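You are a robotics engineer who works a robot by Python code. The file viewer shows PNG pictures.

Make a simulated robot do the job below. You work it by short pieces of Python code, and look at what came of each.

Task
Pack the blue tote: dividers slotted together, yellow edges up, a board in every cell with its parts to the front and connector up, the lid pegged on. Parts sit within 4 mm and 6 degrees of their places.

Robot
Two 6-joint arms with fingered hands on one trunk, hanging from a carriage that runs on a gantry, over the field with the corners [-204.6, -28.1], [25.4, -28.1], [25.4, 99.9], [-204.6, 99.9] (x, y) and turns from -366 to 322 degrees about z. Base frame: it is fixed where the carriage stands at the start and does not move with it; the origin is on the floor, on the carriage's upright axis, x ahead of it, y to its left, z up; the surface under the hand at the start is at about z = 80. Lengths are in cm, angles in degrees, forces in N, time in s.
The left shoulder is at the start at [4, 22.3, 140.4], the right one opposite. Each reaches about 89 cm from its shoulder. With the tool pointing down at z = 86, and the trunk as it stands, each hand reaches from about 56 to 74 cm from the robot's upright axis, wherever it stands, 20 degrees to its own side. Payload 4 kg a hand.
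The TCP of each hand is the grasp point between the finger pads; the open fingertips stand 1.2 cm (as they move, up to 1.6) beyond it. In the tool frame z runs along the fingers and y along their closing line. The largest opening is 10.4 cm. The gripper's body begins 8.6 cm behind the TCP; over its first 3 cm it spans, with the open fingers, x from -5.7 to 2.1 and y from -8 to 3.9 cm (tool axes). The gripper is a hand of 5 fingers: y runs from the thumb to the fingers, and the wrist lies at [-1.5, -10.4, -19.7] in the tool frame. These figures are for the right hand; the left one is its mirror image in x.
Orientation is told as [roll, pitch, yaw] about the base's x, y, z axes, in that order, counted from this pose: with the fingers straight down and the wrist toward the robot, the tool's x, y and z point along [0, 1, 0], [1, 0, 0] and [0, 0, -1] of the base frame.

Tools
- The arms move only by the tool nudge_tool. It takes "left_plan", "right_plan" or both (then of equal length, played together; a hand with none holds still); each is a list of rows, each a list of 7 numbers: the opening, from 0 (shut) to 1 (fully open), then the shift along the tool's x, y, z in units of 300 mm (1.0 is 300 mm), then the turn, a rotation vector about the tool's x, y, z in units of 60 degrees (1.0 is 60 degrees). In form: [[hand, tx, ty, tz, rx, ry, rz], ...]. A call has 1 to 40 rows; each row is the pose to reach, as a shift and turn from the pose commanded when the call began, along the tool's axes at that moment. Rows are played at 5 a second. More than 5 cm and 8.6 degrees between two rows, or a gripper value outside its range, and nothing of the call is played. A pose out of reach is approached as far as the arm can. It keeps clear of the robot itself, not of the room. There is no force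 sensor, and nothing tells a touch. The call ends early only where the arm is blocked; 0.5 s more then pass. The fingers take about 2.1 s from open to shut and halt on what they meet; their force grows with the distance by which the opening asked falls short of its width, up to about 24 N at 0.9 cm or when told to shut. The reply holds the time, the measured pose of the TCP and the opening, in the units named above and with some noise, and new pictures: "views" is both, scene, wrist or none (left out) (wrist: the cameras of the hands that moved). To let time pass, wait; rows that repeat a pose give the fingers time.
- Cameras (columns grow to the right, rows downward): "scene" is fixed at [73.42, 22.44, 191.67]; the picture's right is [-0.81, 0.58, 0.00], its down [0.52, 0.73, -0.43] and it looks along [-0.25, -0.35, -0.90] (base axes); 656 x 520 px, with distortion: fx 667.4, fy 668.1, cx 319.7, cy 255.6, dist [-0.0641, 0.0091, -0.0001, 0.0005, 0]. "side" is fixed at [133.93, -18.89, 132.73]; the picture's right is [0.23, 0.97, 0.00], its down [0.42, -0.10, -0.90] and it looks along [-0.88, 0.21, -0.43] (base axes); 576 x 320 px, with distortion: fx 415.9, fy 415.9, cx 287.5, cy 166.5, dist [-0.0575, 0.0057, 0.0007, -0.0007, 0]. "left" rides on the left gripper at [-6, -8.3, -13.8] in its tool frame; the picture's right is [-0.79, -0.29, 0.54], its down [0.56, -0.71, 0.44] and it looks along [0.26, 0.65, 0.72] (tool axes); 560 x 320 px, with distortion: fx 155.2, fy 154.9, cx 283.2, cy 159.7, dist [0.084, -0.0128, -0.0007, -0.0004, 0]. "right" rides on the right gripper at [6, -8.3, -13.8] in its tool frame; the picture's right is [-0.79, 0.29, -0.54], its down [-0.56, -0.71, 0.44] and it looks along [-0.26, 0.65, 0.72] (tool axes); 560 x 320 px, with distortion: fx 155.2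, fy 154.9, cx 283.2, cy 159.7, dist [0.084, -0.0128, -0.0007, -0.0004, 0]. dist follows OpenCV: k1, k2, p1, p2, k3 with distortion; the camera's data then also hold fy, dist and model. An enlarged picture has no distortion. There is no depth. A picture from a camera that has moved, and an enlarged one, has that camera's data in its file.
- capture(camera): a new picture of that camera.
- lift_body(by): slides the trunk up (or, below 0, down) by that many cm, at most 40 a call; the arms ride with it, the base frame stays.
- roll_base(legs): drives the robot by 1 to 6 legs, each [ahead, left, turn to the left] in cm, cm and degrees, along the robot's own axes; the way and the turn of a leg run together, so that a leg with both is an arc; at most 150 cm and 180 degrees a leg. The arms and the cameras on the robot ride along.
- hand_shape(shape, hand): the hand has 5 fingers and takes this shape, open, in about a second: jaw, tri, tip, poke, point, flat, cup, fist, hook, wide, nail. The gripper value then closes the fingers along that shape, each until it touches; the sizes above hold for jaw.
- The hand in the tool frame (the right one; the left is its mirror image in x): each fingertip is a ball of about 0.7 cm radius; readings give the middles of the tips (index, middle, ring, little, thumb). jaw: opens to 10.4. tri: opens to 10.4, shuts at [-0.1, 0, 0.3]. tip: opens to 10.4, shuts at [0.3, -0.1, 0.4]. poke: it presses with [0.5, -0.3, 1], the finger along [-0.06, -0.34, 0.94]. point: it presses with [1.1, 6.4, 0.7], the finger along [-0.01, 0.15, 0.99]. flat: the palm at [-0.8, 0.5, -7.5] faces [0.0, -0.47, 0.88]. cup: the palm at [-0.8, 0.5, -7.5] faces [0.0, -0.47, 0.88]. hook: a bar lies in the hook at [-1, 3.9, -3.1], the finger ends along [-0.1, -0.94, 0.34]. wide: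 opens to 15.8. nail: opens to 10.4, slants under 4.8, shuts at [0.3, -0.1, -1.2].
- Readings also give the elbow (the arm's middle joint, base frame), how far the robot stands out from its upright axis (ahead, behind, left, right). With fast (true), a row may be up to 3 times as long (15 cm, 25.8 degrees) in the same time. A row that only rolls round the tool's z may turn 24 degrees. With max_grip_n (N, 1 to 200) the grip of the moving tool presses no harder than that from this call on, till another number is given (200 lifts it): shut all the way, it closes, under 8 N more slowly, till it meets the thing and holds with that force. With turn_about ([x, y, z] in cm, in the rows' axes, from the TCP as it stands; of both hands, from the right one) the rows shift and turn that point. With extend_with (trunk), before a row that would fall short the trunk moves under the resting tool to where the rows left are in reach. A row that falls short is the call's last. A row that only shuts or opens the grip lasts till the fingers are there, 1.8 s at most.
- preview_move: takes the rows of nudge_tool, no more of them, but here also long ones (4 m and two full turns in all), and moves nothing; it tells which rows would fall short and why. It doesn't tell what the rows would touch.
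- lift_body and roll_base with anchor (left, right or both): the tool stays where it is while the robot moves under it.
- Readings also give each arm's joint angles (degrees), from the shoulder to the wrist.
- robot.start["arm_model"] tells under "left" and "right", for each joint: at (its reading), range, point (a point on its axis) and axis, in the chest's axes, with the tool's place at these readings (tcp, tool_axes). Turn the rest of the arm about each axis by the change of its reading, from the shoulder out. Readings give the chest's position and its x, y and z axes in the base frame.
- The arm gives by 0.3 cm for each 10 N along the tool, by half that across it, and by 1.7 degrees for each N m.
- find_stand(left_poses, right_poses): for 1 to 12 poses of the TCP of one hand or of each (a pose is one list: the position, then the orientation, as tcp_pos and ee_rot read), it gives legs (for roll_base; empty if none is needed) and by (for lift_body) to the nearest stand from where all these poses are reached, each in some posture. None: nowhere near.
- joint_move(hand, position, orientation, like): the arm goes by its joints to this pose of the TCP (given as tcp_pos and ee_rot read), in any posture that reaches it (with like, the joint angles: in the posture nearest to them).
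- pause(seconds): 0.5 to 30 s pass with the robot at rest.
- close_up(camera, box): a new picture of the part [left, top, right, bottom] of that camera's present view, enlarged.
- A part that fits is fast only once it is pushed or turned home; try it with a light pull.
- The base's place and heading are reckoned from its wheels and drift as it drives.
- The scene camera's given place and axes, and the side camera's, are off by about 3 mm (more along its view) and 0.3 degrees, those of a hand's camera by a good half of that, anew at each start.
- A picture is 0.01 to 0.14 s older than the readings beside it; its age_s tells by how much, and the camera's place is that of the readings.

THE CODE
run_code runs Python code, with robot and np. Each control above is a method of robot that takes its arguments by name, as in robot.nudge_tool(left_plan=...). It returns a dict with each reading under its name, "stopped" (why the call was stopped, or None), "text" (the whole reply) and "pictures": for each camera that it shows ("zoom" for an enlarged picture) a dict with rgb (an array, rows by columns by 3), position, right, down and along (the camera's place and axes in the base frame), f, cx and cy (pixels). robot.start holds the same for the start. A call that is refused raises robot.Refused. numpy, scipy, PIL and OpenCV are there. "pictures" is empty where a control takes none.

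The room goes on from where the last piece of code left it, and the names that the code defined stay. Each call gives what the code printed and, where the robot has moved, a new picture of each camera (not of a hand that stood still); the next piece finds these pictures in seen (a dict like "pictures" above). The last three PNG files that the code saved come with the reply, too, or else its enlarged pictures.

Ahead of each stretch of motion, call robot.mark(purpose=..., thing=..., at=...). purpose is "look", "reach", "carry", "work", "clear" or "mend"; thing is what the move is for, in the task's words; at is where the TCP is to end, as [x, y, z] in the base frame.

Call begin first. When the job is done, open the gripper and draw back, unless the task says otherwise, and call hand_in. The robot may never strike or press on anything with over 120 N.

Request:
begin()

```text
The code runs in /workdir/runs/start0.
time: 0.0
left_tcp_pos: [59.32, 42.41, 100.32]
left_ee_rot: [0.0, 0.0, 0.0]
left_finger_gap: 10.39
left_shape: jaw
left_fingertips: [[-1.04, 5.82, 0.32], [1.0, 5.86, 0.4], [3.17, 5.89, 0.01], [5.5, 5.56, -1.89], [-0.02, -5.9, 0.2]]
left_joint angles: [22.6, 23.2, 0.0, 86.9, 23.6, -72.7, -1.3]
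left_elbow: [18.93, 35.89, 112.42]
right_tcp_pos: [39.29, -33.95, 115.49]
right_ee_rot: [0.0, -0.1, 0.0]
right_finger_gap: 10.36
right_shape: jaw
right_fingertips: [[1.1, 5.8, 0.15], [-0.95, 5.9, 0.4], [-3.13, 5.86, 0.02], [-5.53, 5.49, -1.81], [0.04, -5.97, 0.21]]
right_joint angles: [-8.2, 96.4, 0.0, 129.5, -119.2, 53.3, -128.0]
right_elbow: [7.6, -56.46, 143.68]
trunk travel left (down, up): [-57.7, 22.3]
robot x, y, heading: [0.09, -0.08, 0.0]
stands out: [66.8, 9.4, 48.7, 63.8]
chest position: [-0.04, -0.09, 140.37]
chest axes: [[1.0, 0.0, 0.0], [0.0, 1.0, 0.0], [0.0, 0.0, 1.0]]
at 0 s; pictures: scene, right, left, side
```

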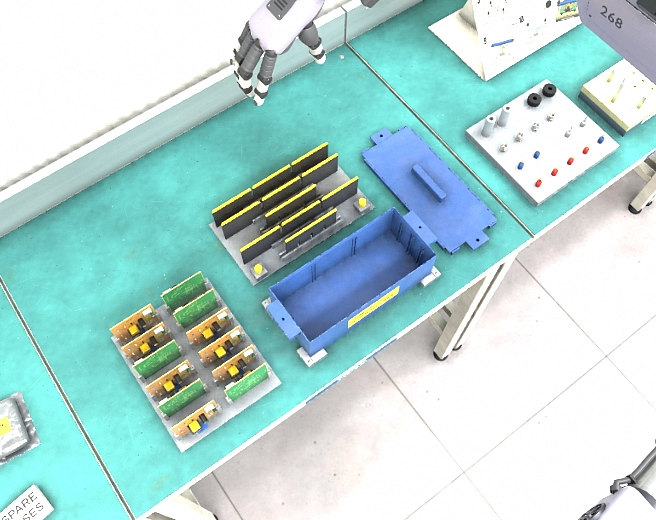

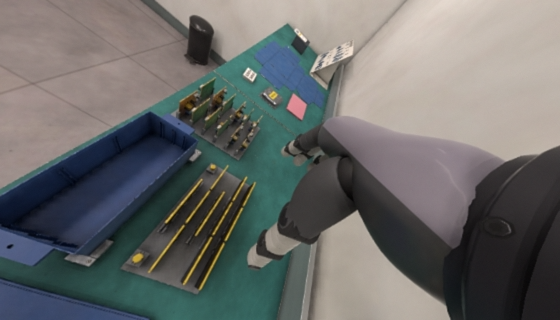

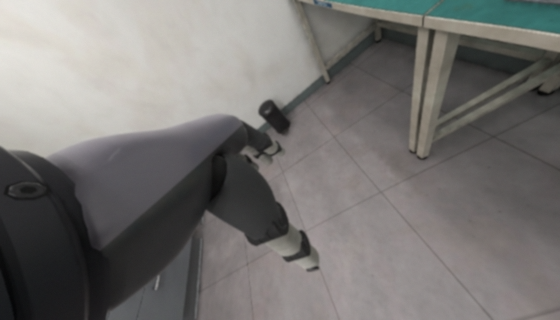

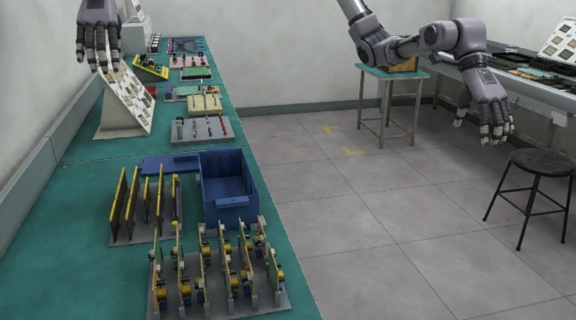

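```python
import json, cv2
from PIL import Image
print(robot.start.keys())
print(robot.start['text'])
print(robot.start['arm_model'])
for k,p in robot.start['pictures'].items():
    print(k,{a:b for a,b in p.items() if a!='rgb'})
def save(p,name):
    Image.fromarray(np.asarray(p['rgb']).astype(np.uint8)).save(name)
Z={}
def zoom(cam,box,name):
    r=robot.close_up(camera=cam,box=box)
    p=r['pictures']['zoom']; Z[name]=p; save(p,name+'.png')
    print(name,p['rgb'].shape,{a:b for a,b in p.items() if a!='rgb'})
    return p
zoom('scene',[195,130,385,290],'div')
zoom('scene',[255,195,455,375],'tote')
zoom('scene',[100,265,295,460],'boards')
```

```text
dict_keys(['stopped', 'text', 'time', 'left_tcp_pos', 'left_ee_rot', 'left_finger_gap', 'left_shape', 'left_fingertips', 'left_joint angles', 'left_elbow', 'right_tcp_pos', 'right_ee_rot', 'right_finger_gap', 'right_shape', 'right_fingertips', 'right_joint angles', 'right_elbow', 'trunk travel left (down, up)', 'robot x, y, heading', 'stands out', 'chest position', 'chest axes', 'pictures', 'arm_model'])
time: 0.0
left_tcp_pos: [59.32, 42.41, 100.32]
left_ee_rot: [0.0, 0.0, 0.0]
left_finger_gap: 10.39
left_shape: jaw
left_fingertips: [[-1.04, 5.82, 0.32], [1.0, 5.86, 0.4], [3.17, 5.89, 0.01], [5.5, 5.56, -1.89], [-0.02, -5.9, 0.2]]
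left_joint angles: [22.6, 23.2, 0.0, 86.9, 23.6, -72.7, -1.3]
left_elbow: [18.93, 35.89, 112.42]
right_tcp_pos: [39.29, -33.95, 115.49]
right_ee_rot: [0.0, -0.1, 0.0]
right_finger_gap: 10.36
right_shape: jaw
right_fingertips: [[1.1, 5.8, 0.15], [-0.95, 5.9, 0.4], [-3.13, 5.86, 0.02], [-5.53, 5.49, -1.81], [0.04, -5.97, 0.21]]
right_joint angles: [-8.2, 96.4, 0.0, 129.5, -119.2, 53.3, -128.0]
right_elbow: [7.6, -56.46, 143.68]
trunk travel left (down, up): [-57.7, 22.3]
robot x, y, heading: [0.09, -0.08, 0.0]
stands out: [66.8, 9.4, 48.7, 63.8]
chest position: [-0.04, -0.09, 140.37]
chest axes: [[1.0, 0.0, 0.0], [0.0, 1.0, 0.0], [0.0, 0.0, 1.0]]
{'left': {'at': [22.57, 23.22, 0.0, 86.9, 23.56, -72.73, -1.27], 'range': [[-66.0, 170.0], [-23.0, 147.0], [0.0, 0.0], [2.0, 144.0], [-164.0, 164.0], [-115.0, 115.0], [-172.0, 172.0]], 'point': [[4.0, 15.24, 0.0], [4.0, 22.3, 0.0], [7.64, 26.37, -8.76], [18.94, 35.86, -28.04], [29.15, 37.27, -27.33], [48.81, 43.97, -20.33], [52.12, 43.97, -24.72]], 'axis': [[0.0, -1.0, 0.0], [0.9234, 0.0, 0.3839], [0.0, 0.0, 0.0], [0.1513, -0.919, -0.364], [-0.9411, -0.0213, -0.3375], [0.0179, -0.9998, 0.0133], [-0.6018, -0.0001, 0.7986]], 'slides': [False, False, False, False, False, False, False], 'tcp': [59.25, 42.47, -40.05], 'tool_axes': [[-0.0001, 1.0, 0.0001], [1.0, 0.0001, 0.0], [0.0, 0.0001, -1.0]]}, 'right': {'at': [-8.22, 96.38, 0.0, 129.51, -119.19, 53.31, -127.97], 'range': [[-66.0, 170.0], [-23.0, 147.0], [0.0, 0.0], [2.0, 144.0], [-164.0, 164.0], [-115.0, 115.0], [-172.0, 172.0]], 'point': [[4.0, -15.23, 0.0], [4.0, -22.3, 0.0], [4.16, -32.56, 1.14], [7.54, -56.5, 3.36], [16.93, -52.57, 1.56], [28.82, -35.44, -5.2], [32.13, -35.44, -9.59]], 'axis': [[0.0, -1.0, 0.0], [-0.9897, 0.0, 0.143], [0.0, 0.0, 0.0], [0.1421, 0.1112, 0.9836],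 [0.7535, 0.6323, -0.1803], [-0.6297, 0.6152, -0.4743], [0.6017, 0.0001, -0.7987]], 'slides': [False, False, False, False, False, False, False], 'tcp': [39.26, -33.94, -24.93], 'tool_axes': [[-0.0001, 1.0, 0.0], [1.0, 0.0001, -0.0001], [-0.0001, 0.0, -1.0]]}}
scene {'position': array([ 73.42,  22.44, 191.67]), 'right': array([-0.8141,  0.5808,  0.    ]), 'down': array([ 0.523 ,  0.7332, -0.4347]), 'along': array([-0.2524, -0.3538, -0.9006]), 'f': 667.4, 'cx': 319.7, 'cy': 255.6, 'fy': 668.1, 'dist': array([-0.0641,  0.0091, -0.0001,  0.0005,  0.    ]), 'model': 'radial', 'age_s': 0.109}
right {'position': array([ 30.96, -27.84, 129.32]), 'right': array([ 0.2907, -0.7886,  0.5418]), 'down': array([-0.706 , -0.559 , -0.4348]), 'along': array([ 0.6458, -0.2561, -0.7193]), 'f': 155.2, 'cx': 283.2, 'cy': 159.7, 'fy': 154.9, 'dist': array([ 0.084 , -0.0128, -0.0007, -0.0004,  0.    ]), 'model': 'radial', 'age_s': 0.043}
left {'position': array([ 51.05,  36.49, 114.25]), 'right': array([-0.2892, -0.789 , -0.5421]), 'down': array([-0.7062,  0.5582, -0.4356]), 'along': array([ 0.6462,  0.2569, -0.7186]), 'f': 155.2, 'cx': 283.2, 'cy': 159.7, 'fy': 154.9, 'dist': array([ 0.084 , -0.0128, -0.0007, -0.0004,  0.    ]), 'model': 'radial', 'age_s': 0.025}
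side {'position': array([133.93, -18.89, 132.73]), 'right': array([0.234 , 0.9722, 0.    ]), 'down': array([ 0.417 , -0.1004, -0.9033]), 'along': array([-0.8782,  0.2114, -0.4289]), 'f': 415.9, 'cx': 287.5, 'cy': 166.5, 'fy': 415.9, 'dist': array([-0.0575,  0.0057,  0.0007, -0.0007,  0.    ]), 'model': 'radial', 'age_s': 0.106}
div (521, 656, 3) {'position': array([ 73.42,  22.44, 191.67]), 'right': array([-0.8141,  0.5808,  0.    ]), 'down': array([ 0.523 ,  0.7332, -0.4347]), 'along': array([-0.2524, -0.3538, -0.9006]), 'f': 2166.0, 'cx': 425.0, 'cy': 409.0, 'age_s': 0.109}
tote (521, 656, 3) {'position': array([ 73.42,  22.44, 191.67]), 'right': array([-0.8141,  0.5808,  0.    ]), 'down': array([ 0.523 ,  0.7332, -0.4347]), 'along': array([-0.2524, -0.3538, -0.9006]), 'f': 1926.0, 'cx': 225.4, 'cy': 175.0, 'age_s': 0.109}
boards (521, 656, 3) {'position': array([ 73.42,  22.44, 191.67]), 'right': array([-0.8141,  0.5808,  0.    ]), 'down': array([ 0.523 ,  0.7332, -0.4347]), 'along': array([-0.2524, -0.3538, -0.9006]), 'f': 1760.2, 'cx': 654.2, 'cy': -24.9, 'age_s': 0.109}
at 0 s; pictures: div.png, tote.png, boards.png
```

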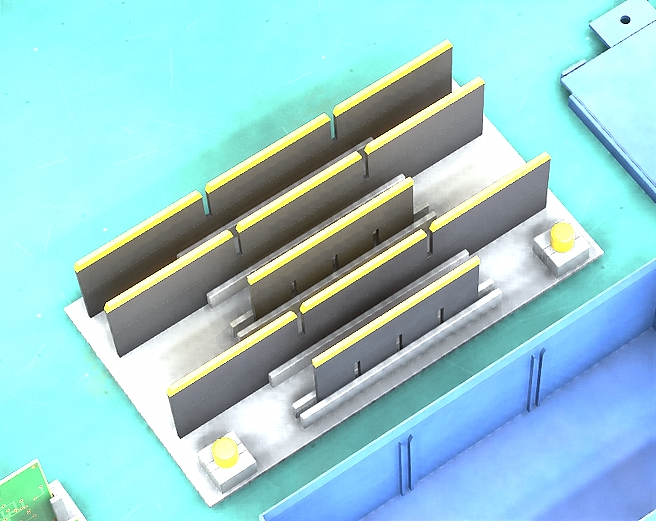

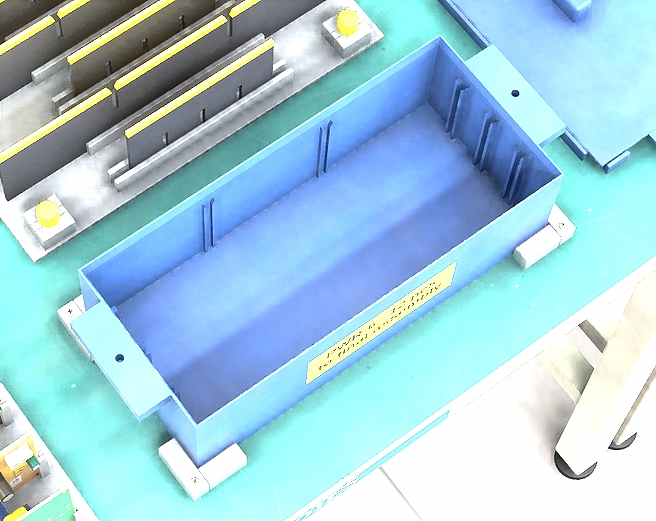

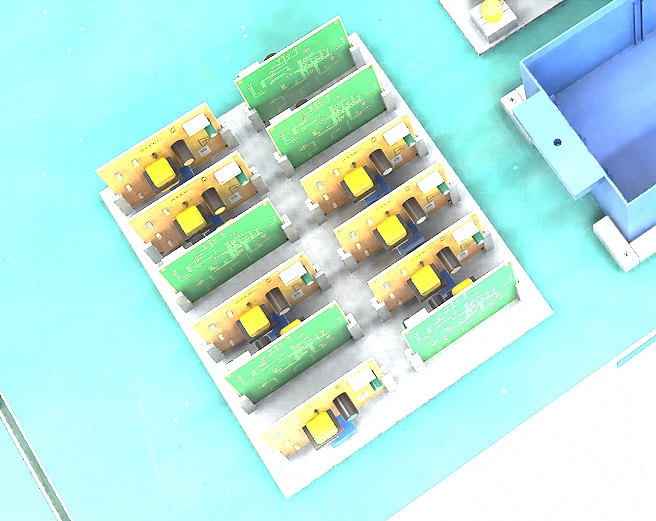

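```python
zoom('scene',[355,115,505,260],'lid')
zoom('side',[95,135,285,260],'s_div')
zoom('side',[130,205,310,320],'s_boards')
```

```text
lid (521, 656, 3) {'position': array([ 73.42,  22.44, 191.67]), 'right': array([-0.8141,  0.5808,  0.    ]), 'down': array([ 0.523 ,  0.7332, -0.4347]), 'along': array([-0.2524, -0.3538, -0.9006]), 'f': 2381.6, 'cx': -68.1, 'cy': 505.0, 'age_s': 0.109}
s_div (320, 576, 3) {'position': array([133.93, -18.89, 132.73]), 'right': array([0.234 , 0.9722, 0.    ]), 'down': array([ 0.417 , -0.1004, -0.9033]), 'along': array([-0.8782,  0.2114, -0.4289]), 'f': 1050.8, 'cx': 537.7, 'cy': 80.5, 'age_s': 0.106}
s_boards (320, 576, 3) {'position': array([133.93, -18.89, 132.73]), 'right': array([0.234 , 0.9722, 0.    ]), 'down': array([ 0.417 , -0.1004, -0.9033]), 'along': array([-0.8782,  0.2114, -0.4289]), 'f': 1135.6, 'cx': 475.0, 'cy': -105.3, 'age_s': 0.106}
at 0 s; pictures: lid.png, s_div.png, s_boards.png
```

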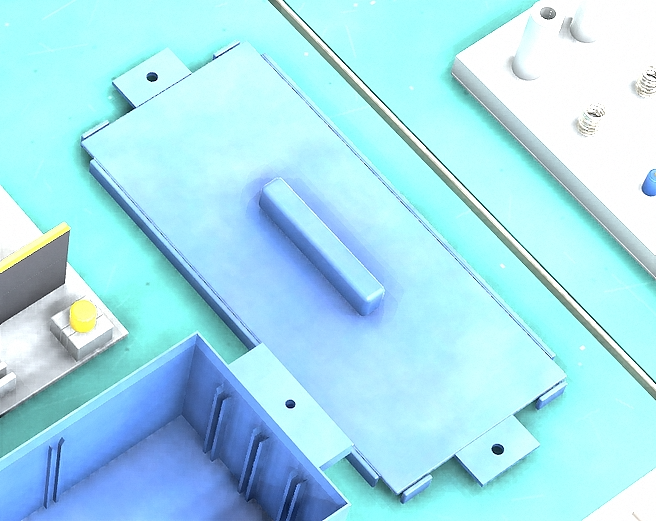

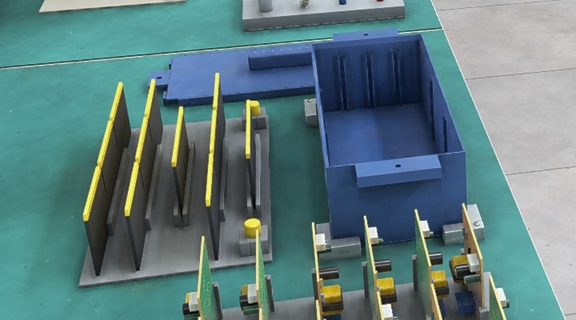

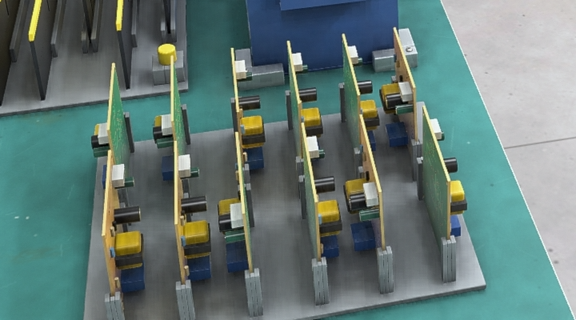

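```python
def ray(p,u,v):
    if 'dist' in p and p.get('dist') is not None:
        K=np.array([[p['f'],0,p['cx']],[0,p.get('fy',p['f']),p['cy']],[0,0,1]])
        x,y=cv2.undistortPointsIter(np.array([[[u,v]]],float),K,np.array(p['dist'],float),None,None,(3,100,1e-9))[0,0]
    else:
        x=(u-p['cx'])/p['f']; y=(v-p['cy'])/p['f']
    d=np.array(p['along'])+x*np.array(p['right'])+y*np.array(p['down'])
    return np.array(p['position'],float), d/np.linalg.norm(d)
def onz(p,u,v,z):
    o,d=ray(p,u,v); return o+d*(z-o[2])/d[2]
def onplane(p,u,v,n,c):
    o,d=ray(p,u,v); n=np.array(n,float); return o+d*(c-o@n)/(d@n)
def proj(p,X):
    X=np.atleast_2d(X)-np.array(p['position'])
    x=X@p['right'];y=X@p['down'];z=X@p['along']
    x=x/z;y=y/z
    if 'dist' in p and p.get('dist') is not None:
        k1,k2,p1,p2,k3=p['dist']; r2=x*x+y*y; f=1+k1*r2+k2*r2*r2+k3*r2**3
        x,y=x*f+2*p1*x*y+p2*(r2+2*x*x), y*f+p1*(r2+2*y*y)+2*p2*x*y
    return np.stack([p['cx']+p['f']*x,p['cy']+p.get('fy',p['f'])*y],1)
def tri(*obs):
    A=np.zeros((3,3));b=np.zeros(3);R=[]
    for p,u,v in obs:
        o,d=ray(p,u,v);M=np.eye(3)-np.outer(d,d);A+=M;b+=M@o;R.append((o,M))
    X=np.linalg.solve(A,b)
    return X,[round(float(np.linalg.norm(M@(X-o))),3) for o,M in R]
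np.set_printoptions(precision=2,suppress=True,linewidth=160)
T=Z['tote'];S=Z['s_div']
print('tote corners')
print(tri((T,79,270),(S,324,166)))
print(tri((T,197,425),(S,465,152)))
print(tri((T,562,175),(S,421,33)))
print(tri((T,440,35),(S,311,43)))
print('holes',tri((T,119.5,358),(S,398,165.5)),tri((T,515,93),(S,366,34)))
D=Z['div']
print('pegs',tri((D,225,447),(S,251,223)),tri((D,563,232),(S,253,103)))
print('div',tri((D,76,266),(S,85,217)),tri((D,450,43),(S,120,83)))
print('plate',tri((D,64,307),(S,79,284)))
zoom('scene',[100,295,200,385],'b1')
zoom('scene',[150,265,250,355],'b2')
zoom('scene',[150,350,280,455],'b3')
```

```text
tote corners
(array([ 54.89, -18.3 ,  88.15]), [0.114, 0.114])
(array([54.76, -6.43, 87.95]), [0.094, 0.094])
(array([28.1 , -6.52, 88.24]), [0.012, 0.012])
(array([ 28.05, -18.31,  88.22]), [0.008, 0.008])
holes (array([ 56.05, -12.31,  88.09]), [0.007, 0.007]) (array([ 26.87, -12.41,  88.22]), [0.056, 0.056])
pegs (array([ 53.21, -25.03,  82.45]), [0.017, 0.017]) (array([ 29.71, -24.98,  82.67]), [0.044, 0.044])
div (array([ 54.5, -37.8,  85.8]), [0.032, 0.032]) (array([ 28.63, -37.86,  85.91]), [0.067, 0.067])
plate (array([ 55.49, -39.13,  80.06]), [0.038, 0.038])
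b1 (521, 656, 3) {'position': array([ 73.42,  22.44, 191.67]), 'right': array([-0.81,  0.58,  0.  ]), 'down': array([ 0.52,  0.73, -0.43]), 'along': array([-0.25, -0.35, -0.9 ]), 'f': 3819.6, 'cx': 1306.2, 'cy': -226.1, 'age_s': 0.109}
b2 (521, 656, 3) {'position': array([ 73.42,  22.44, 191.67]), 'right': array([-0.81,  0.58,  0.  ]), 'down': array([ 0.52,  0.73, -0.43]), 'along': array([-0.25, -0.35, -0.9 ]), 'f': 3841.2, 'cx': 1020.0, 'cy': -54.2, 'age_s': 0.109}
b3 (521, 656, 3) {'position': array([ 73.42,  22.44, 191.67]), 'right': array([-0.81,  0.58,  0.  ]), 'down': array([ 0.52,  0.73, -0.43]), 'along': array([-0.25, -0.35, -0.9 ]), 'f': 3254.3, 'cx': 843.0, 'cy': -460.6, 'age_s': 0.109}
at 0 s; pictures: b1.png, b2.png, b3.png
```

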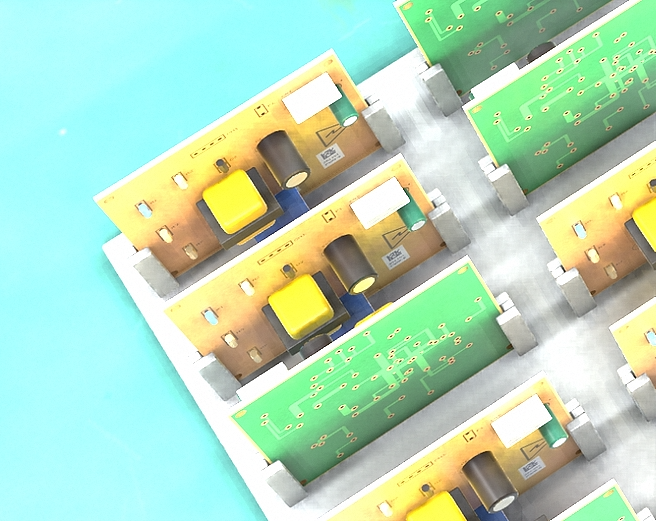

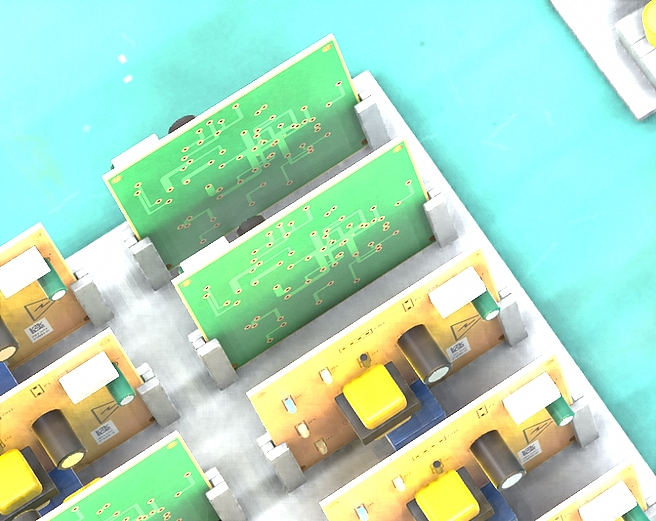

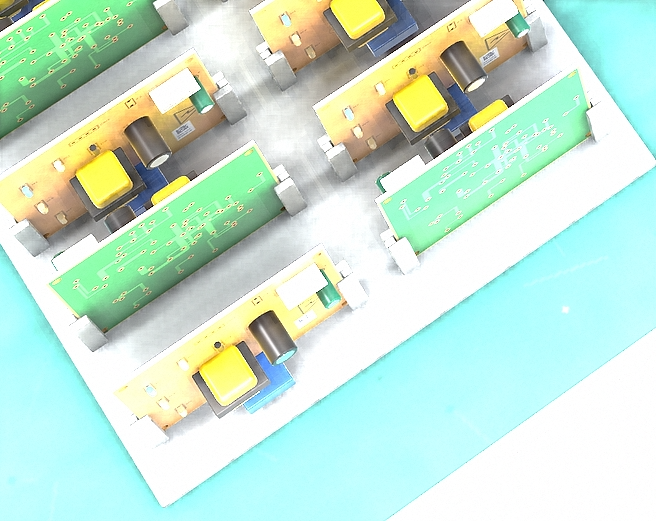

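```python
zoom('scene',[365,200,445,280],'t_end')
zoom('side',[190,140,265,195],'s_tend')
zoom('scene',[235,195,345,285],'d_slots')
```

```text
t_end (521, 656, 3) {'position': array([ 73.42,  22.44, 191.67]), 'right': array([-0.81,  0.58,  0.  ]), 'down': array([ 0.52,  0.73, -0.43]), 'along': array([-0.25, -0.35, -0.9 ]), 'f': 4341.3, 'cx': -228.1, 'cy': 361.8, 'age_s': 0.109}
s_tend (320, 576, 3) {'position': array([133.93, -18.89, 132.73]), 'right': array([0.23, 0.97, 0.  ]), 'down': array([ 0.42, -0.1 , -0.9 ]), 'along': array([-0.88,  0.21, -0.43]), 'f': 2412.3, 'cx': 636.5, 'cy': 154.4, 'age_s': 0.106}
d_slots (521, 656, 3) {'position': array([ 73.42,  22.44, 191.67]), 'right': array([-0.81,  0.58,  0.  ]), 'down': array([ 0.52,  0.73, -0.43]), 'along': array([-0.25, -0.35, -0.9 ]), 'f': 3863.1, 'cx': 500.3, 'cy': 350.7, 'age_s': 0.109}
at 0 s; pictures: t_end.png, s_tend.png, d_slots.png
```

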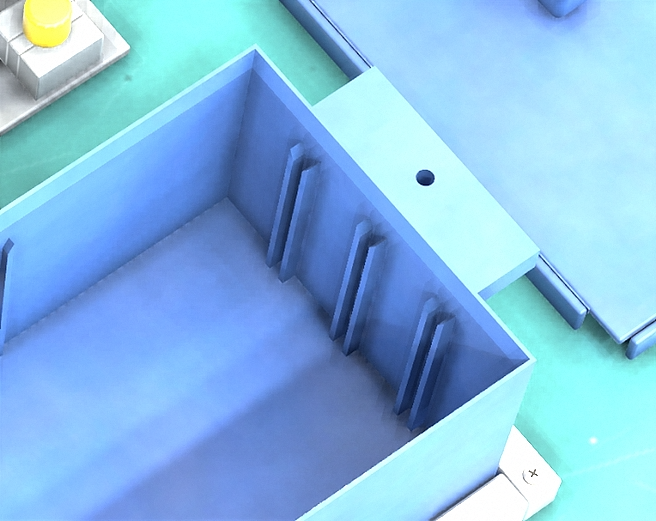

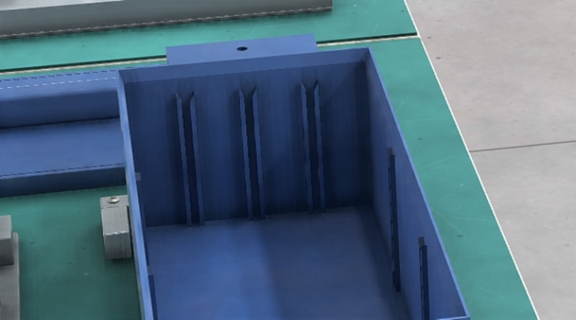

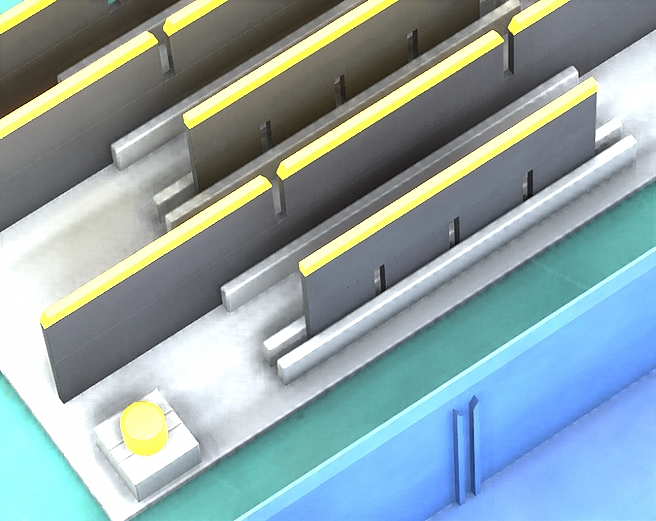

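```python
zoom('scene',[215,0,345,110],'h_scene')
zoom('side',[50,0,150,85],'h_side')
zoom('side',[420,30,540,160],'hl_side')
```

```text
h_scene (521, 656, 3) {'position': array([ 73.42,  22.44, 191.67]), 'right': array([-0.81,  0.58,  0.  ]), 'down': array([ 0.52,  0.73, -0.43]), 'along': array([-0.25, -0.35, -0.9 ]), 'f': 3095.7, 'cx': 514.4, 'cy': 1197.6, 'age_s': 0.109}
h_side (320, 576, 3) {'position': array([133.93, -18.89, 132.73]), 'right': array([0.23, 0.97, 0.  ]), 'down': array([ 0.42, -0.1 , -0.9 ]), 'along': array([-0.88,  0.21, -0.43]), 'f': 1492.4, 'cx': 974.6, 'cy': 615.0, 'age_s': 0.106}
hl_side (320, 576, 3) {'position': array([133.93, -18.89, 132.73]), 'right': array([0.23, 0.97, 0.  ]), 'down': array([ 0.42, -0.1 , -0.9 ]), 'along': array([-0.88,  0.21, -0.43]), 'f': 992.4, 'cx': -169.2, 'cy': 335.7, 'age_s': 0.106}
at 0 s; pictures: h_scene.png, h_side.png, hl_side.png
```

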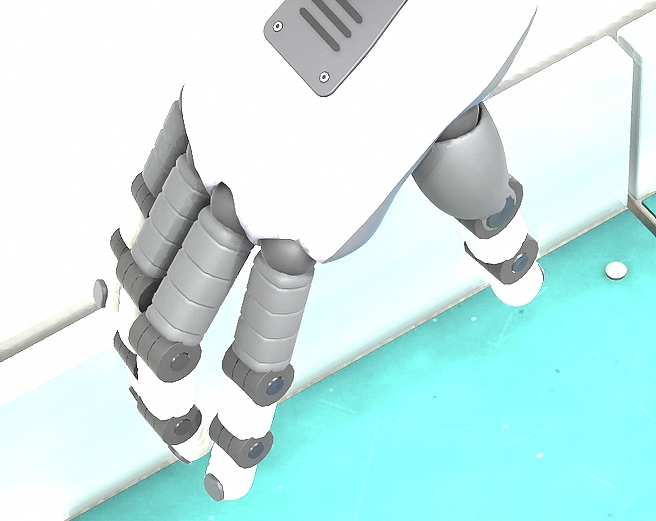

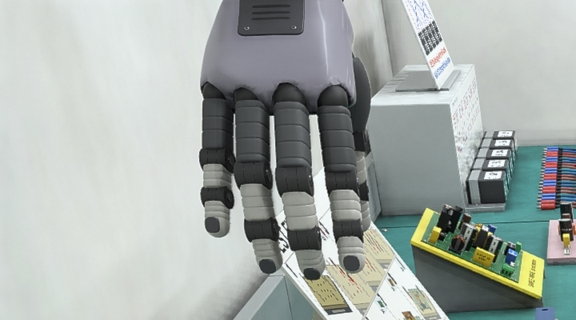

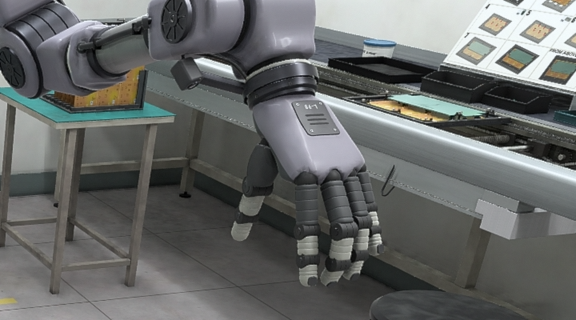

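```python
zoom('right',[0,100,210,280],'r_tote')
zoom('right',[110,155,270,305],'r_div')
zoom('right',[165,65,275,165],'r_boards')
```

```text
r_tote (318, 560, 3) {'position': array([ 30.96, -27.84, 129.32]), 'right': array([ 0.29, -0.79,  0.54]), 'down': array([-0.71, -0.56, -0.43]), 'along': array([ 0.65, -0.26, -0.72]), 'f': 286.4, 'cx': 492.4, 'cy': 107.0, 'age_s': 0.043}
r_div (318, 560, 3) {'position': array([ 30.96, -27.84, 129.32]), 'right': array([ 0.29, -0.79,  0.54]), 'down': array([-0.71, -0.56, -0.43]), 'along': array([ 0.65, -0.26, -0.72]), 'f': 346.6, 'cx': 473.4, 'cy': 10.4, 'age_s': 0.043}
r_boards (318, 560, 3) {'position': array([ 30.96, -27.84, 129.32]), 'right': array([ 0.29, -0.79,  0.54]), 'down': array([-0.71, -0.56, -0.43]), 'along': array([ 0.65, -0.26, -0.72]), 'f': 506.4, 'cx': 478.0, 'cy': 300.7, 'age_s': 0.043}
at 0 s; pictures: r_tote.png, r_div.png, r_boards.png
```

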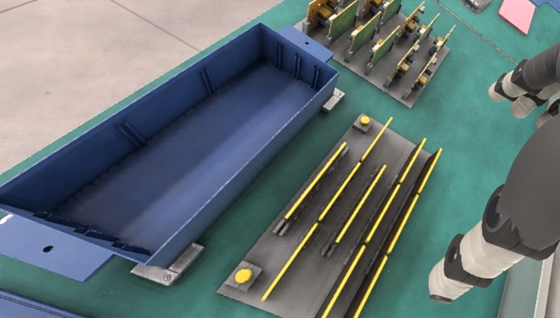

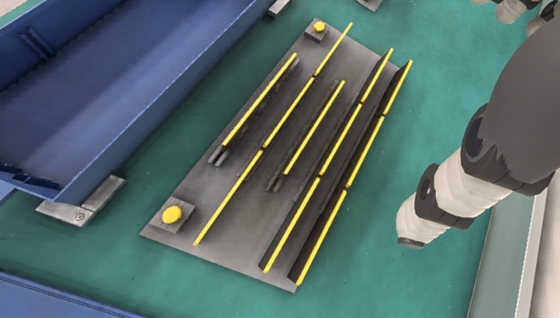

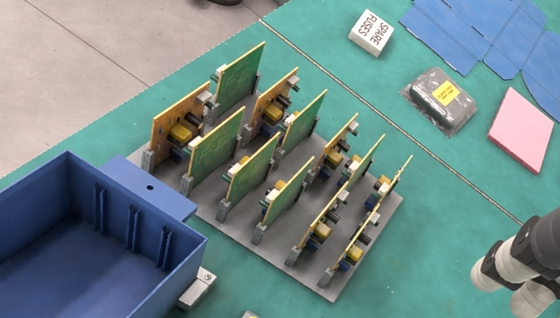

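```python
RT=Z['r_tote'];RD=Z['r_div'];RB=Z['r_boards'];B=Z['boards'];SB=Z['s_boards']
print('corner',tri((T,79,270),(S,324,166),(RT,339,71)))
print('corner',tri((T,197,425),(S,465,152),(RT,260,22)))
print('corner',tri((T,440,35),(S,311,43),(RT,170,266)))
print('hole',tri((T,119.5,358),(S,398,165.5),(RT,307,43)),tri((T,515,93),(S,366,34),(RT,48,249)))
# board tops
print('b near0', tri((B,96,171),(SB,108,155)), tri((B,206,102),(SB,109,126)))
print('b far0', tri((B,234,77),(SB,110,88)), tri((B,338,17),(SB,113,63)))
print('b near5', tri((B,260,435),(SB,446,148)), tri((B,374,357),(SB,423,102)))
print('b far5', tri((B,405,335),(SB,412,67)), tri((B,509,262),(SB,395,28)))
print('plate',tri((B,553,313),(SB,425,100)),tri((B,290,497),(SB,486,287)))
TE=Z['t_end'];SE=Z['s_tend']
print('rib top',tri((TE,290,148),(SE,176,92)),tri((TE,319,164),(SE,196,91)))
print('rib bottom',tri((TE,268,266),(SE,188,224)),tri((TE,284,282),(SE,201,223)))
print('floor corner',tri((TE,228,198),(SE,146,228)))
zoom('side',[140,215,220,320],'sb1');zoom('side',[200,210,290,315],'sb2');zoom('side',[100,160,190,250],'sd1')
```

```text
corner (array([ 55.31, -18.06,  88.68]), [0.301, 0.403, 0.351])
corner (array([55.18, -6.31, 88.5 ]), [0.356, 0.331, 0.329])
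corner (array([ 28.54, -18.66,  88.27]), [0.589, 0.387, 0.911])
hole (array([ 56.43, -12.17,  88.58]), [0.298, 0.298, 0.295]) (array([ 27.27, -12.24,  88.57]), [0.245, 0.25, 0.267])
b near0 (array([ 80.  , -26.14,  92.36]), [0.753, 0.753]) (array([ 72.55, -27.25,  89.24]), [0.331, 0.331])
b far0 (array([ 70.32, -27.1 ,  90.54]), [0.352, 0.352]) (array([ 62.72, -27.91,  87.72]), [0.054, 0.054])
b near5 (array([79.99, -7.34, 89.56]), [0.364, 0.364]) (array([72.43, -7.6 , 87.77]), [0.051, 0.051])
b far5 (array([70.16, -7.6 , 88.96]), [0.349, 0.349]) (array([62.7 , -7.81, 87.66]), [0.037, 0.037])
plate (array([61.49, -5.51, 79.98]), [0.023, 0.023]) (array([81.19, -5.52, 79.36]), [0.038, 0.038])
rib top (array([ 28.77, -15.7 ,  87.06]), [0.009, 0.009]) (array([ 28.38, -14.83,  86.88]), [0.084, 0.084])
rib bottom (array([ 28.69, -15.64,  80.07]), [0.048, 0.048]) (array([ 28.6, -15. ,  80. ]), [0.064, 0.064])
floor corner (array([ 28.33, -17.82,  80.04]), [0.187, 0.187])
sb1 (320, 576, 3) {'position': array([133.93, -18.89, 132.73]), 'right': array([0.23, 0.97, 0.  ]), 'down': array([ 0.42, -0.1 , -0.9 ]), 'along': array([-0.88,  0.21, -0.43]), 'f': 1243.3, 'cx': 612.3, 'cy': -145.3, 'age_s': 0.106}
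sb2 (320, 576, 3) {'position': array([133.93, -18.89, 132.73]), 'right': array([0.23, 0.97, 0.  ]), 'down': array([ 0.42, -0.1 , -0.9 ]), 'along': array([-0.88,  0.21, -0.43]), 'f': 1252.4, 'cx': 416.9, 'cy': -131.2, 'age_s': 0.106}
sd1 (320, 576, 3) {'position': array([133.93, -18.89, 132.73]), 'right': array([0.23, 0.97, 0.  ]), 'down': array([ 0.42, -0.1 , -0.9 ]), 'along': array([-0.88,  0.21, -0.43]), 'f': 1461.2, 'cx': 793.2, 'cy': 23.1, 'age_s': 0.106}
at 0 s; pictures: sb1.png, sb2.png, sd1.png
```

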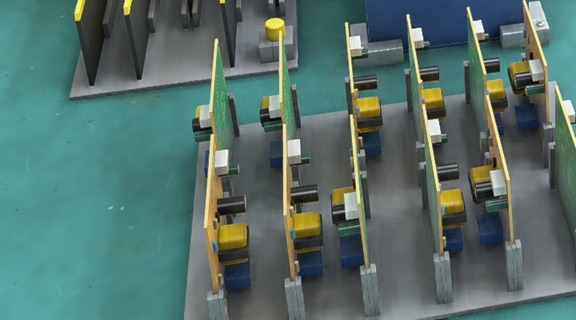

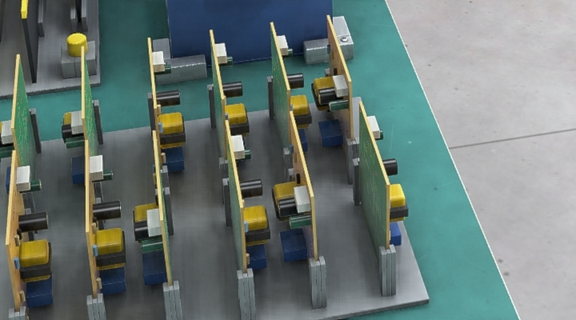

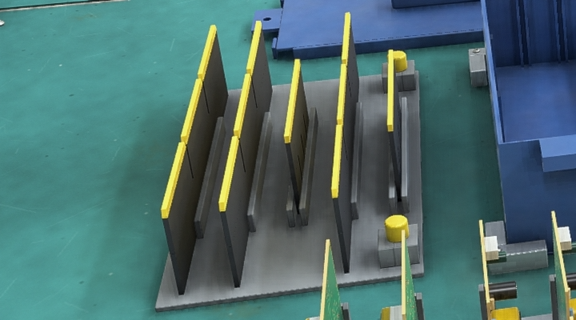

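```python
zoom('side',[140,255,236,312],'sb3');zoom('side',[140,218,236,272],'sb4');zoom('side',[200,235,296,300],'sb5')
for n in ['sb3','sb4','sb5']:
    im=Image.open(n+'.png'); im.resize((im.width*2,im.height*2),Image.BICUBIC).save(n+'.png')
```

```text
sb3 (320, 576, 3) {'position': array([133.93, -18.89, 132.73]), 'right': array([0.23, 0.97, 0.  ]), 'down': array([ 0.42, -0.1 , -0.9 ]), 'along': array([-0.88,  0.21, -0.43]), 'f': 2269.5, 'cx': 836.3, 'cy': -484.3, 'age_s': 0.106}
sb4 (320, 576, 3) {'position': array([133.93, -18.89, 132.73]), 'right': array([0.23, 0.97, 0.  ]), 'down': array([ 0.42, -0.1 , -0.9 ]), 'along': array([-0.88,  0.21, -0.43]), 'f': 2419.9, 'cx': 871.1, 'cy': -299.9, 'age_s': 0.106}
sb5 (320, 576, 3) {'position': array([133.93, -18.89, 132.73]), 'right': array([0.23, 0.97, 0.  ]), 'down': array([ 0.42, -0.1 , -0.9 ]), 'along': array([-0.88,  0.21, -0.43]), 'f': 2021.4, 'cx': 481.2, 'cy': -333.6, 'age_s': 0.106}
at 0 s; pictures: sb3.png, sb4.png, sb5.png
```

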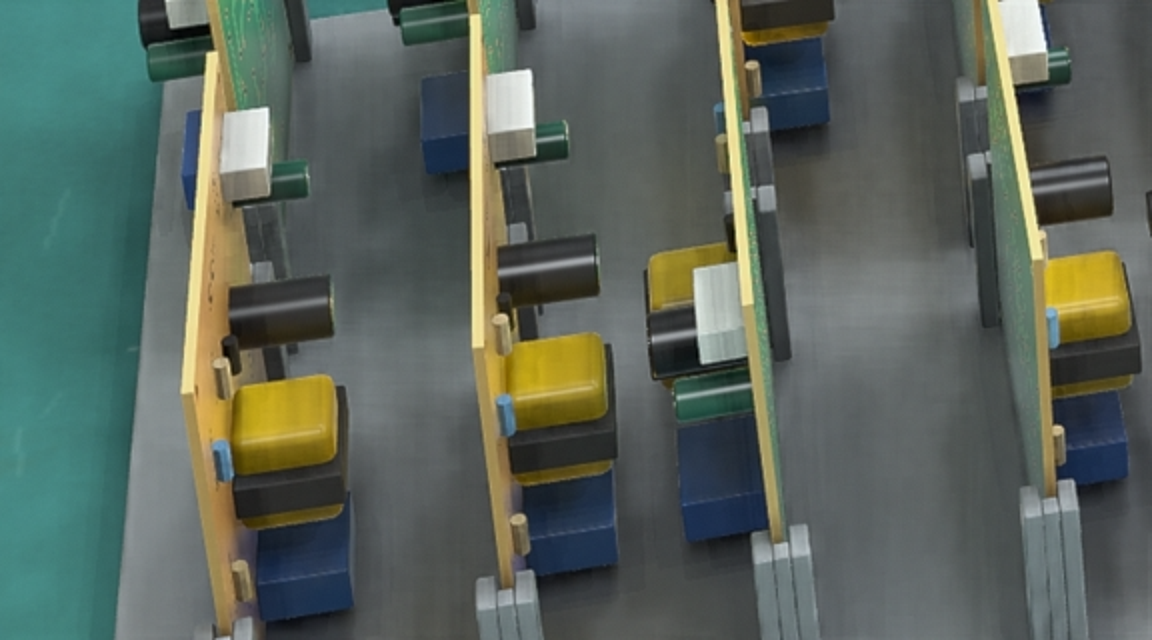

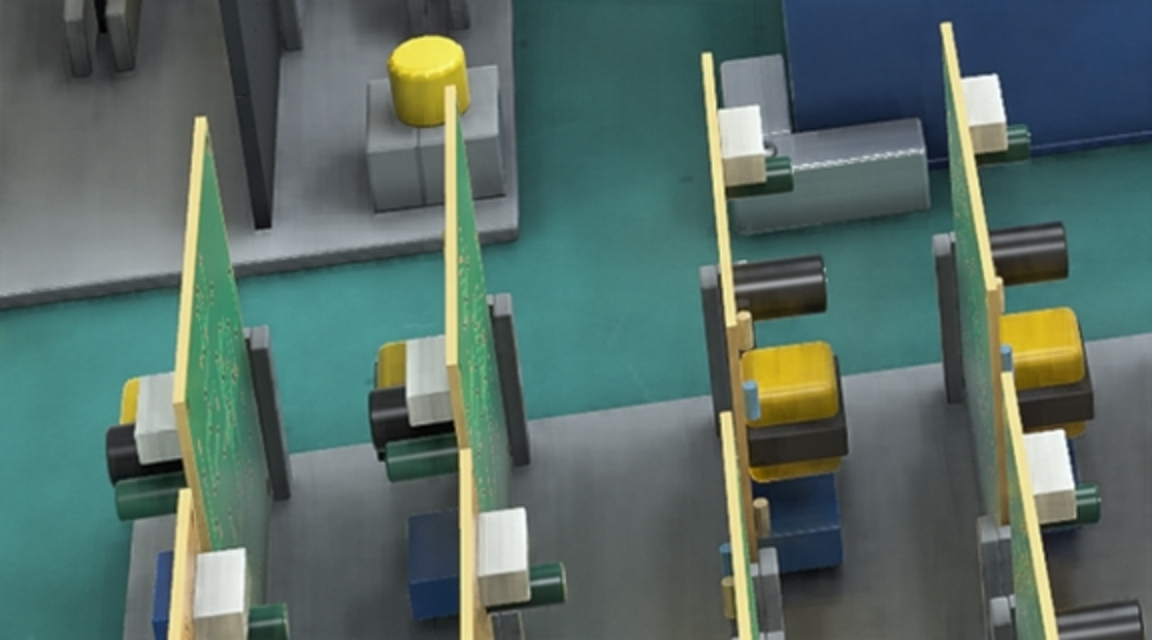

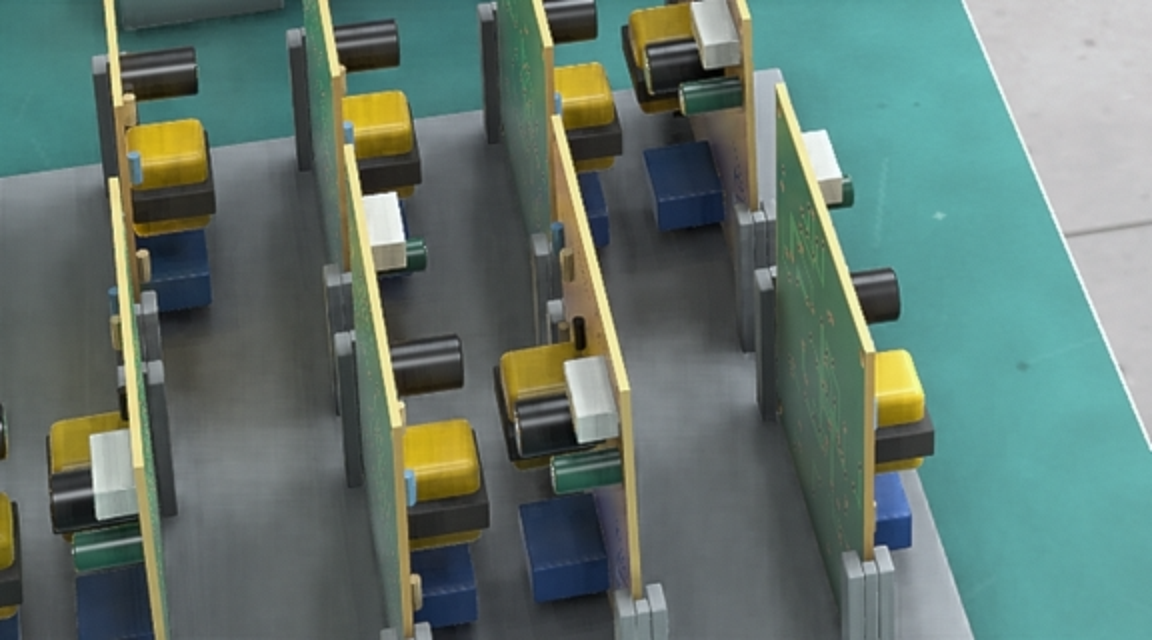

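```python
s3=Z['sb3'];s4=Z['sb4'];s5=Z['sb5'];b1=Z['b1'];b2=Z['b2'];b3=Z['b3']
h=lambda p,u,v:(p,(u+.5)/2-.5,(v+.5)/2-.5)
print('n0',tri(h(s3,187,393),(b1,94.5,197)),tri(h(s3,211,53),(b1,331,49)))
print('n1',tri(h(s3,478,346),(b1,163,304)),tri(h(s3,474,16),(b1,401,153)))
print('n2',tri(h(s3,748,304),(b1,230,409)),tri(h(s4,725,413),(b1,468,255)))
print('n3',tri(h(s5,398,427),(b3,0,179)),tri(h(s5,349,146),(b3,194,49)))
print('n4',tri(h(s5,624,390),(b3,49,276)),tri(h(s5,556,117),(b3,252,141)))
print('n5',tri(h(s5,869,352),(b3,113,382)),tri(h(s5,780,85),(b3,321,242)))
print('f0',tri(h(s4,180,402),(b2,103,176)),tri(h(s4,200,118),(b2,331,33)))
print('f1',tri(h(s4,451,363),(b2,172,282)),tri(h(s4,450,87),(b2,404,138)))
print('f2',tri(h(s4,731,324),(b2,247,393)),tri(h(s4,706,54),(b2,479,247)))
print('f3',tri(h(s4,992,288),(b2,319,499)),tri(h(s4,946,24),(b2,552,353)))
print('f5',tri(h(s5,744,15),(b3,375,200)))
# parts on n1 (y distance from the board)
for nm,(u,v),x in [('board',(478,346),80),('cap',(598,265),75),('trafo',(616,440),77.5),('blue',(617,562),77.3),('bluebase',(530,572),77.3),('conn',(535,157),74.5)]:
    print(nm,onplane(s3,u/2,v/2,[1,0,0],x))
SD=Z['sd1']
print('L0',tri((D,76,266),(SD,165,209)),tri((D,450,42),(SD,213,25)))
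print('L1',tri((D,105,305),(SD,222,203)),tri((D,482,79),(SD,258,21)))
print('S0',tri((D,249,279),(SD,287,137)),tri((D,411,179),(SD,298,59)))
print('L2',tri((D,167,389),(SD,335,191)),tri((D,548,154),(SD,348,13)))
print('S1',tri((D,312,360),(SD,391,124)),tri((D,477,257),(SD,391,50)))
print('bottoms',tri((D,122,356),(SD,238,287)),tri((D,180,437),(SD,347,272)))
```

```text
n0 (array([ 80.41, -27.71,  87.58]), [0.025, 0.025]) (array([ 72.65, -27.73,  87.66]), [0.025, 0.025])
n1 (array([ 80.34, -23.71,  87.55]), [0.003, 0.003]) (array([ 72.58, -23.73,  87.61]), [0.01, 0.01])
n2 (array([ 80.27, -19.89,  87.5 ]), [0.017, 0.017]) (array([ 72.56, -19.92,  87.61]), [0.004, 0.004])
n3 (array([ 79.93, -15.66,  87.2 ]), [0.052, 0.052]) (array([ 72.55, -15.68,  87.58]), [0.01, 0.01])
n4 (array([ 80.18, -11.88,  87.45]), [0.059, 0.059]) (array([ 72.59, -11.88,  87.61]), [0.022, 0.022])
n5 (array([80.21, -7.71, 87.49]), [0.108, 0.108]) (array([72.52, -7.7 , 87.59]), [0.075, 0.075])
f0 (array([ 70.42, -27.91,  87.65]), [0.003, 0.003]) (array([ 62.63, -27.96,  87.69]), [0.001, 0.001])
f1 (array([ 70.43, -23.9 ,  87.66]), [0.035, 0.035]) (array([ 62.61, -23.9 ,  87.64]), [0.059, 0.059])
f2 (array([ 70.39, -19.71,  87.65]), [0.009, 0.009]) (array([ 62.64, -19.69,  87.67]), [0.056, 0.056])
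f3 (array([ 70.36, -15.74,  87.67]), [0.06, 0.06]) (array([ 62.67, -15.69,  87.69]), [0.032, 0.032])
f5 (array([70.35, -7.9 , 87.7 ]), [0.003, 0.003])
board [ 80.   -23.73  87.26]
cap [ 75.   -22.2   84.28]
trafo [ 77.5  -22.13  82.91]
blue [ 77.3  -22.36  80.28]
bluebase [ 77.3  -23.69  80.38]
conn [ 74.5  -22.97  86.17]
L0 (array([ 54.55, -37.66,  86.07]), [0.046, 0.046]) (array([ 28.65, -37.81,  86.06]), [0.045, 0.045])
L1 (array([ 54.54, -34.55,  86.05]), [0.015, 0.015]) (array([ 28.64, -34.62,  86.02]), [0.052, 0.052])
S0 (array([ 47.11, -31.36,  85.95]), [0.007, 0.007]) (array([ 36.03, -31.35,  86.11]), [0.002, 0.002])
L2 (array([ 54.54, -28.16,  85.96]), [0.058, 0.058]) (array([ 28.61, -28.2 ,  86.  ]), [0.01, 0.01])
S1 (array([ 47.17, -24.95,  86.13]), [0.078, 0.078]) (array([ 35.97, -25.01,  86.07]), [0.04, 0.04])
bottoms (array([ 54.4 , -34.54,  79.89]), [0.073, 0.073]) (array([ 54.49, -28.13,  80.01]), [0.044, 0.044])
at 0 s; pictures: none, as the robot has not moved
```

```python
from scipy.spatial.transform import Rotation as Rot, Slerp
from scipy.optimize import least_squares
AM=robot.start['arm_model']
R0=np.array([[0,1,0],[1,0,0],[0,0,-1.]]).T
def Rm(rpy): return Rot.from_euler('xyz',rpy,degrees=True).as_matrix()@R0
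def rpy_of(R): return Rot.from_matrix(R@R0.T).as_euler('xyz',degrees=True)
def rod(a,t):
    K=np.array([[0,-a[2],a[1]],[a[2],0,-a[0]],[-a[1],a[0],0]]);return np.eye(3)+np.sin(t)*K+(1-np.cos(t))*K@K
IDX=[0,1,3,4,5,6]
ARM={}
for s in ['left','right']:
    m=AM[s]; ax=np.array(m['axis'])[IDX]; ax/=np.linalg.norm(ax,axis=1)[:,None]
    ARM[s]=dict(ax=ax,pt=np.array(m['point'])[IDX],at=np.array(m['at'])[IDX],rg=np.array(m['range'])[IDX],tcp=np.array(m['tcp']),R=np.array(m['tool_axes']).T)
def fk(s,q,full=False):
    a=ARM[s];R=np.eye(3);t=np.zeros(3);P=[];A=[]
    for i in range(6):
        P.append(R@a['pt'][i]+t);A.append(R@a['ax'][i])
        Ri=rod(a['ax'][i],np.radians(q[i]-a['at'][i]));ti=a['pt'][i]-Ri@a['pt'][i]
        t=R@ti+t;R=R@Ri
    p=R@a['tcp']+t;Rt=R@a['R']
    return (p,Rt,np.array(P),np.array(A)) if full else (p,Rt)
def ik(s,p,R,q0,it=40):
    q=np.array(q0,float)
    for k in range(it):
        pp,RR,P,A=fk(s,q,True)
        e=np.r_[p-pp,20*Rot.from_matrix(R@RR.T).as_rotvec()]
        if np.linalg.norm(e)<0.01: return q,True
        J=np.vstack([np.cross(A,pp-P).T,20*A.T])
        dq=np.degrees(J.T@np.linalg.solve(J@J.T+0.05*np.eye(6),e))
        m=np.abs(dq).max()
        if m>25:dq*=25/m
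        q+=dq
    return q,False
def margin(s,q):
    rg=ARM[s]['rg'];return np.minimum(q-rg[:,0],rg[:,1]-q)
def tochest(st,p,R):
    x,y,hd,z=st;Rz=rod([0,0,1],np.radians(hd));return Rz.T@(np.array(p)-[x,y,z]),Rz.T@R
for s in ARM:
    p,R,P,A=fk(s,ARM[s]['at'],True);print(s,p,P,np.linalg.norm(P[2]-P[1]),np.linalg.norm(P[4]-P[2]))
L=Z['lid']
for nm,uv,z in [('h1',(152,76),80.5),('h2',(497,449),80.5),('hd1',(271,186),82.3),('hd2',(375,298),82.3)]:
    print(nm,onz(L,*uv,z))
P0=robot.start['pictures']
print('rail',onz(P0['scene'],0,268,79.6),onz(P0['scene'],345,42,79.6), 'front', onz(P0['scene'],135,517,79.6),onz(P0['scene'],532,237,79.6))
print('railtop',tri((P0['scene'],343,9),(P0['side'],50,137)))
print('wall', onplane(P0['side'],0,215,[0,0,1],88))
zoom('side',[120,140,230,185],'s_lid');zoom('scene',[0,0,656,520],'full');zoom('side',[0,0,288,200],'s_wall')
```

```text
left [ 59.25  42.47 -40.05] [[  4.    15.24   0.  ]
 [  4.    22.3    0.  ]
 [ 18.94  35.86 -28.04]
 [ 29.15  37.27 -27.33]
 [ 48.81  43.97 -20.33]
 [ 52.12  43.97 -24.72]] 34.54444673171073 31.897227152214974
right [ 39.26 -33.94 -24.93] [[  4.   -15.23   0.  ]
 [  4.   -22.3    0.  ]
 [  7.54 -56.5    3.36]
 [ 16.93 -52.57   1.56]
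 [ 28.82 -35.44  -5.2 ]
 [ 32.13 -35.44  -9.59]] 34.54650778298727 31.138972365831215
h1 [ 16.39 -35.99  80.5 ]
h2 [16.25 -6.68 80.5 ]
hd1 [ 16.5  -25.51  82.3 ]
hd2 [ 16.46 -16.79  82.3 ]
rail [ 92.36 -54.33  79.6 ] [  6.87 -61.18  79.6 ] front [92.65 -1.14 79.6 ] [ 6.87 -1.33 79.6 ]
railtop (array([  7.47, -61.23,  89.01]), [0.462, 0.462])
wall [ 51.06 -59.8   88.  ]
s_lid (320, 576, 3) {'position': array([133.93, -18.89, 132.73]), 'right': array([0.23, 0.97, 0.  ]), 'down': array([ 0.42, -0.1 , -0.9 ]), 'along': array([-0.88,  0.21, -0.43]), 'f': 2149.1, 'cx': 873.1, 'cy': 180.9, 'age_s': 0.106}
full (521, 656, 3) {'position': array([ 73.42,  22.44, 191.67]), 'right': array([-0.81,  0.58,  0.  ]), 'down': array([ 0.52,  0.73, -0.43]), 'along': array([-0.25, -0.35, -0.9 ]), 'f': 650.5, 'cx': 319.7, 'cy': 255.9, 'age_s': 0.109}
s_wall (320, 576, 3) {'position': array([133.93, -18.89, 132.73]), 'right': array([0.23, 0.97, 0.  ]), 'down': array([ 0.42, -0.1 , -0.9 ]), 'along': array([-0.88,  0.21, -0.43]), 'f': 642.2, 'cx': 482.1, 'cy': 267.0, 'age_s': 0.106}
at 0 s; pictures: s_lid.png, full.png, s_wall.png
```

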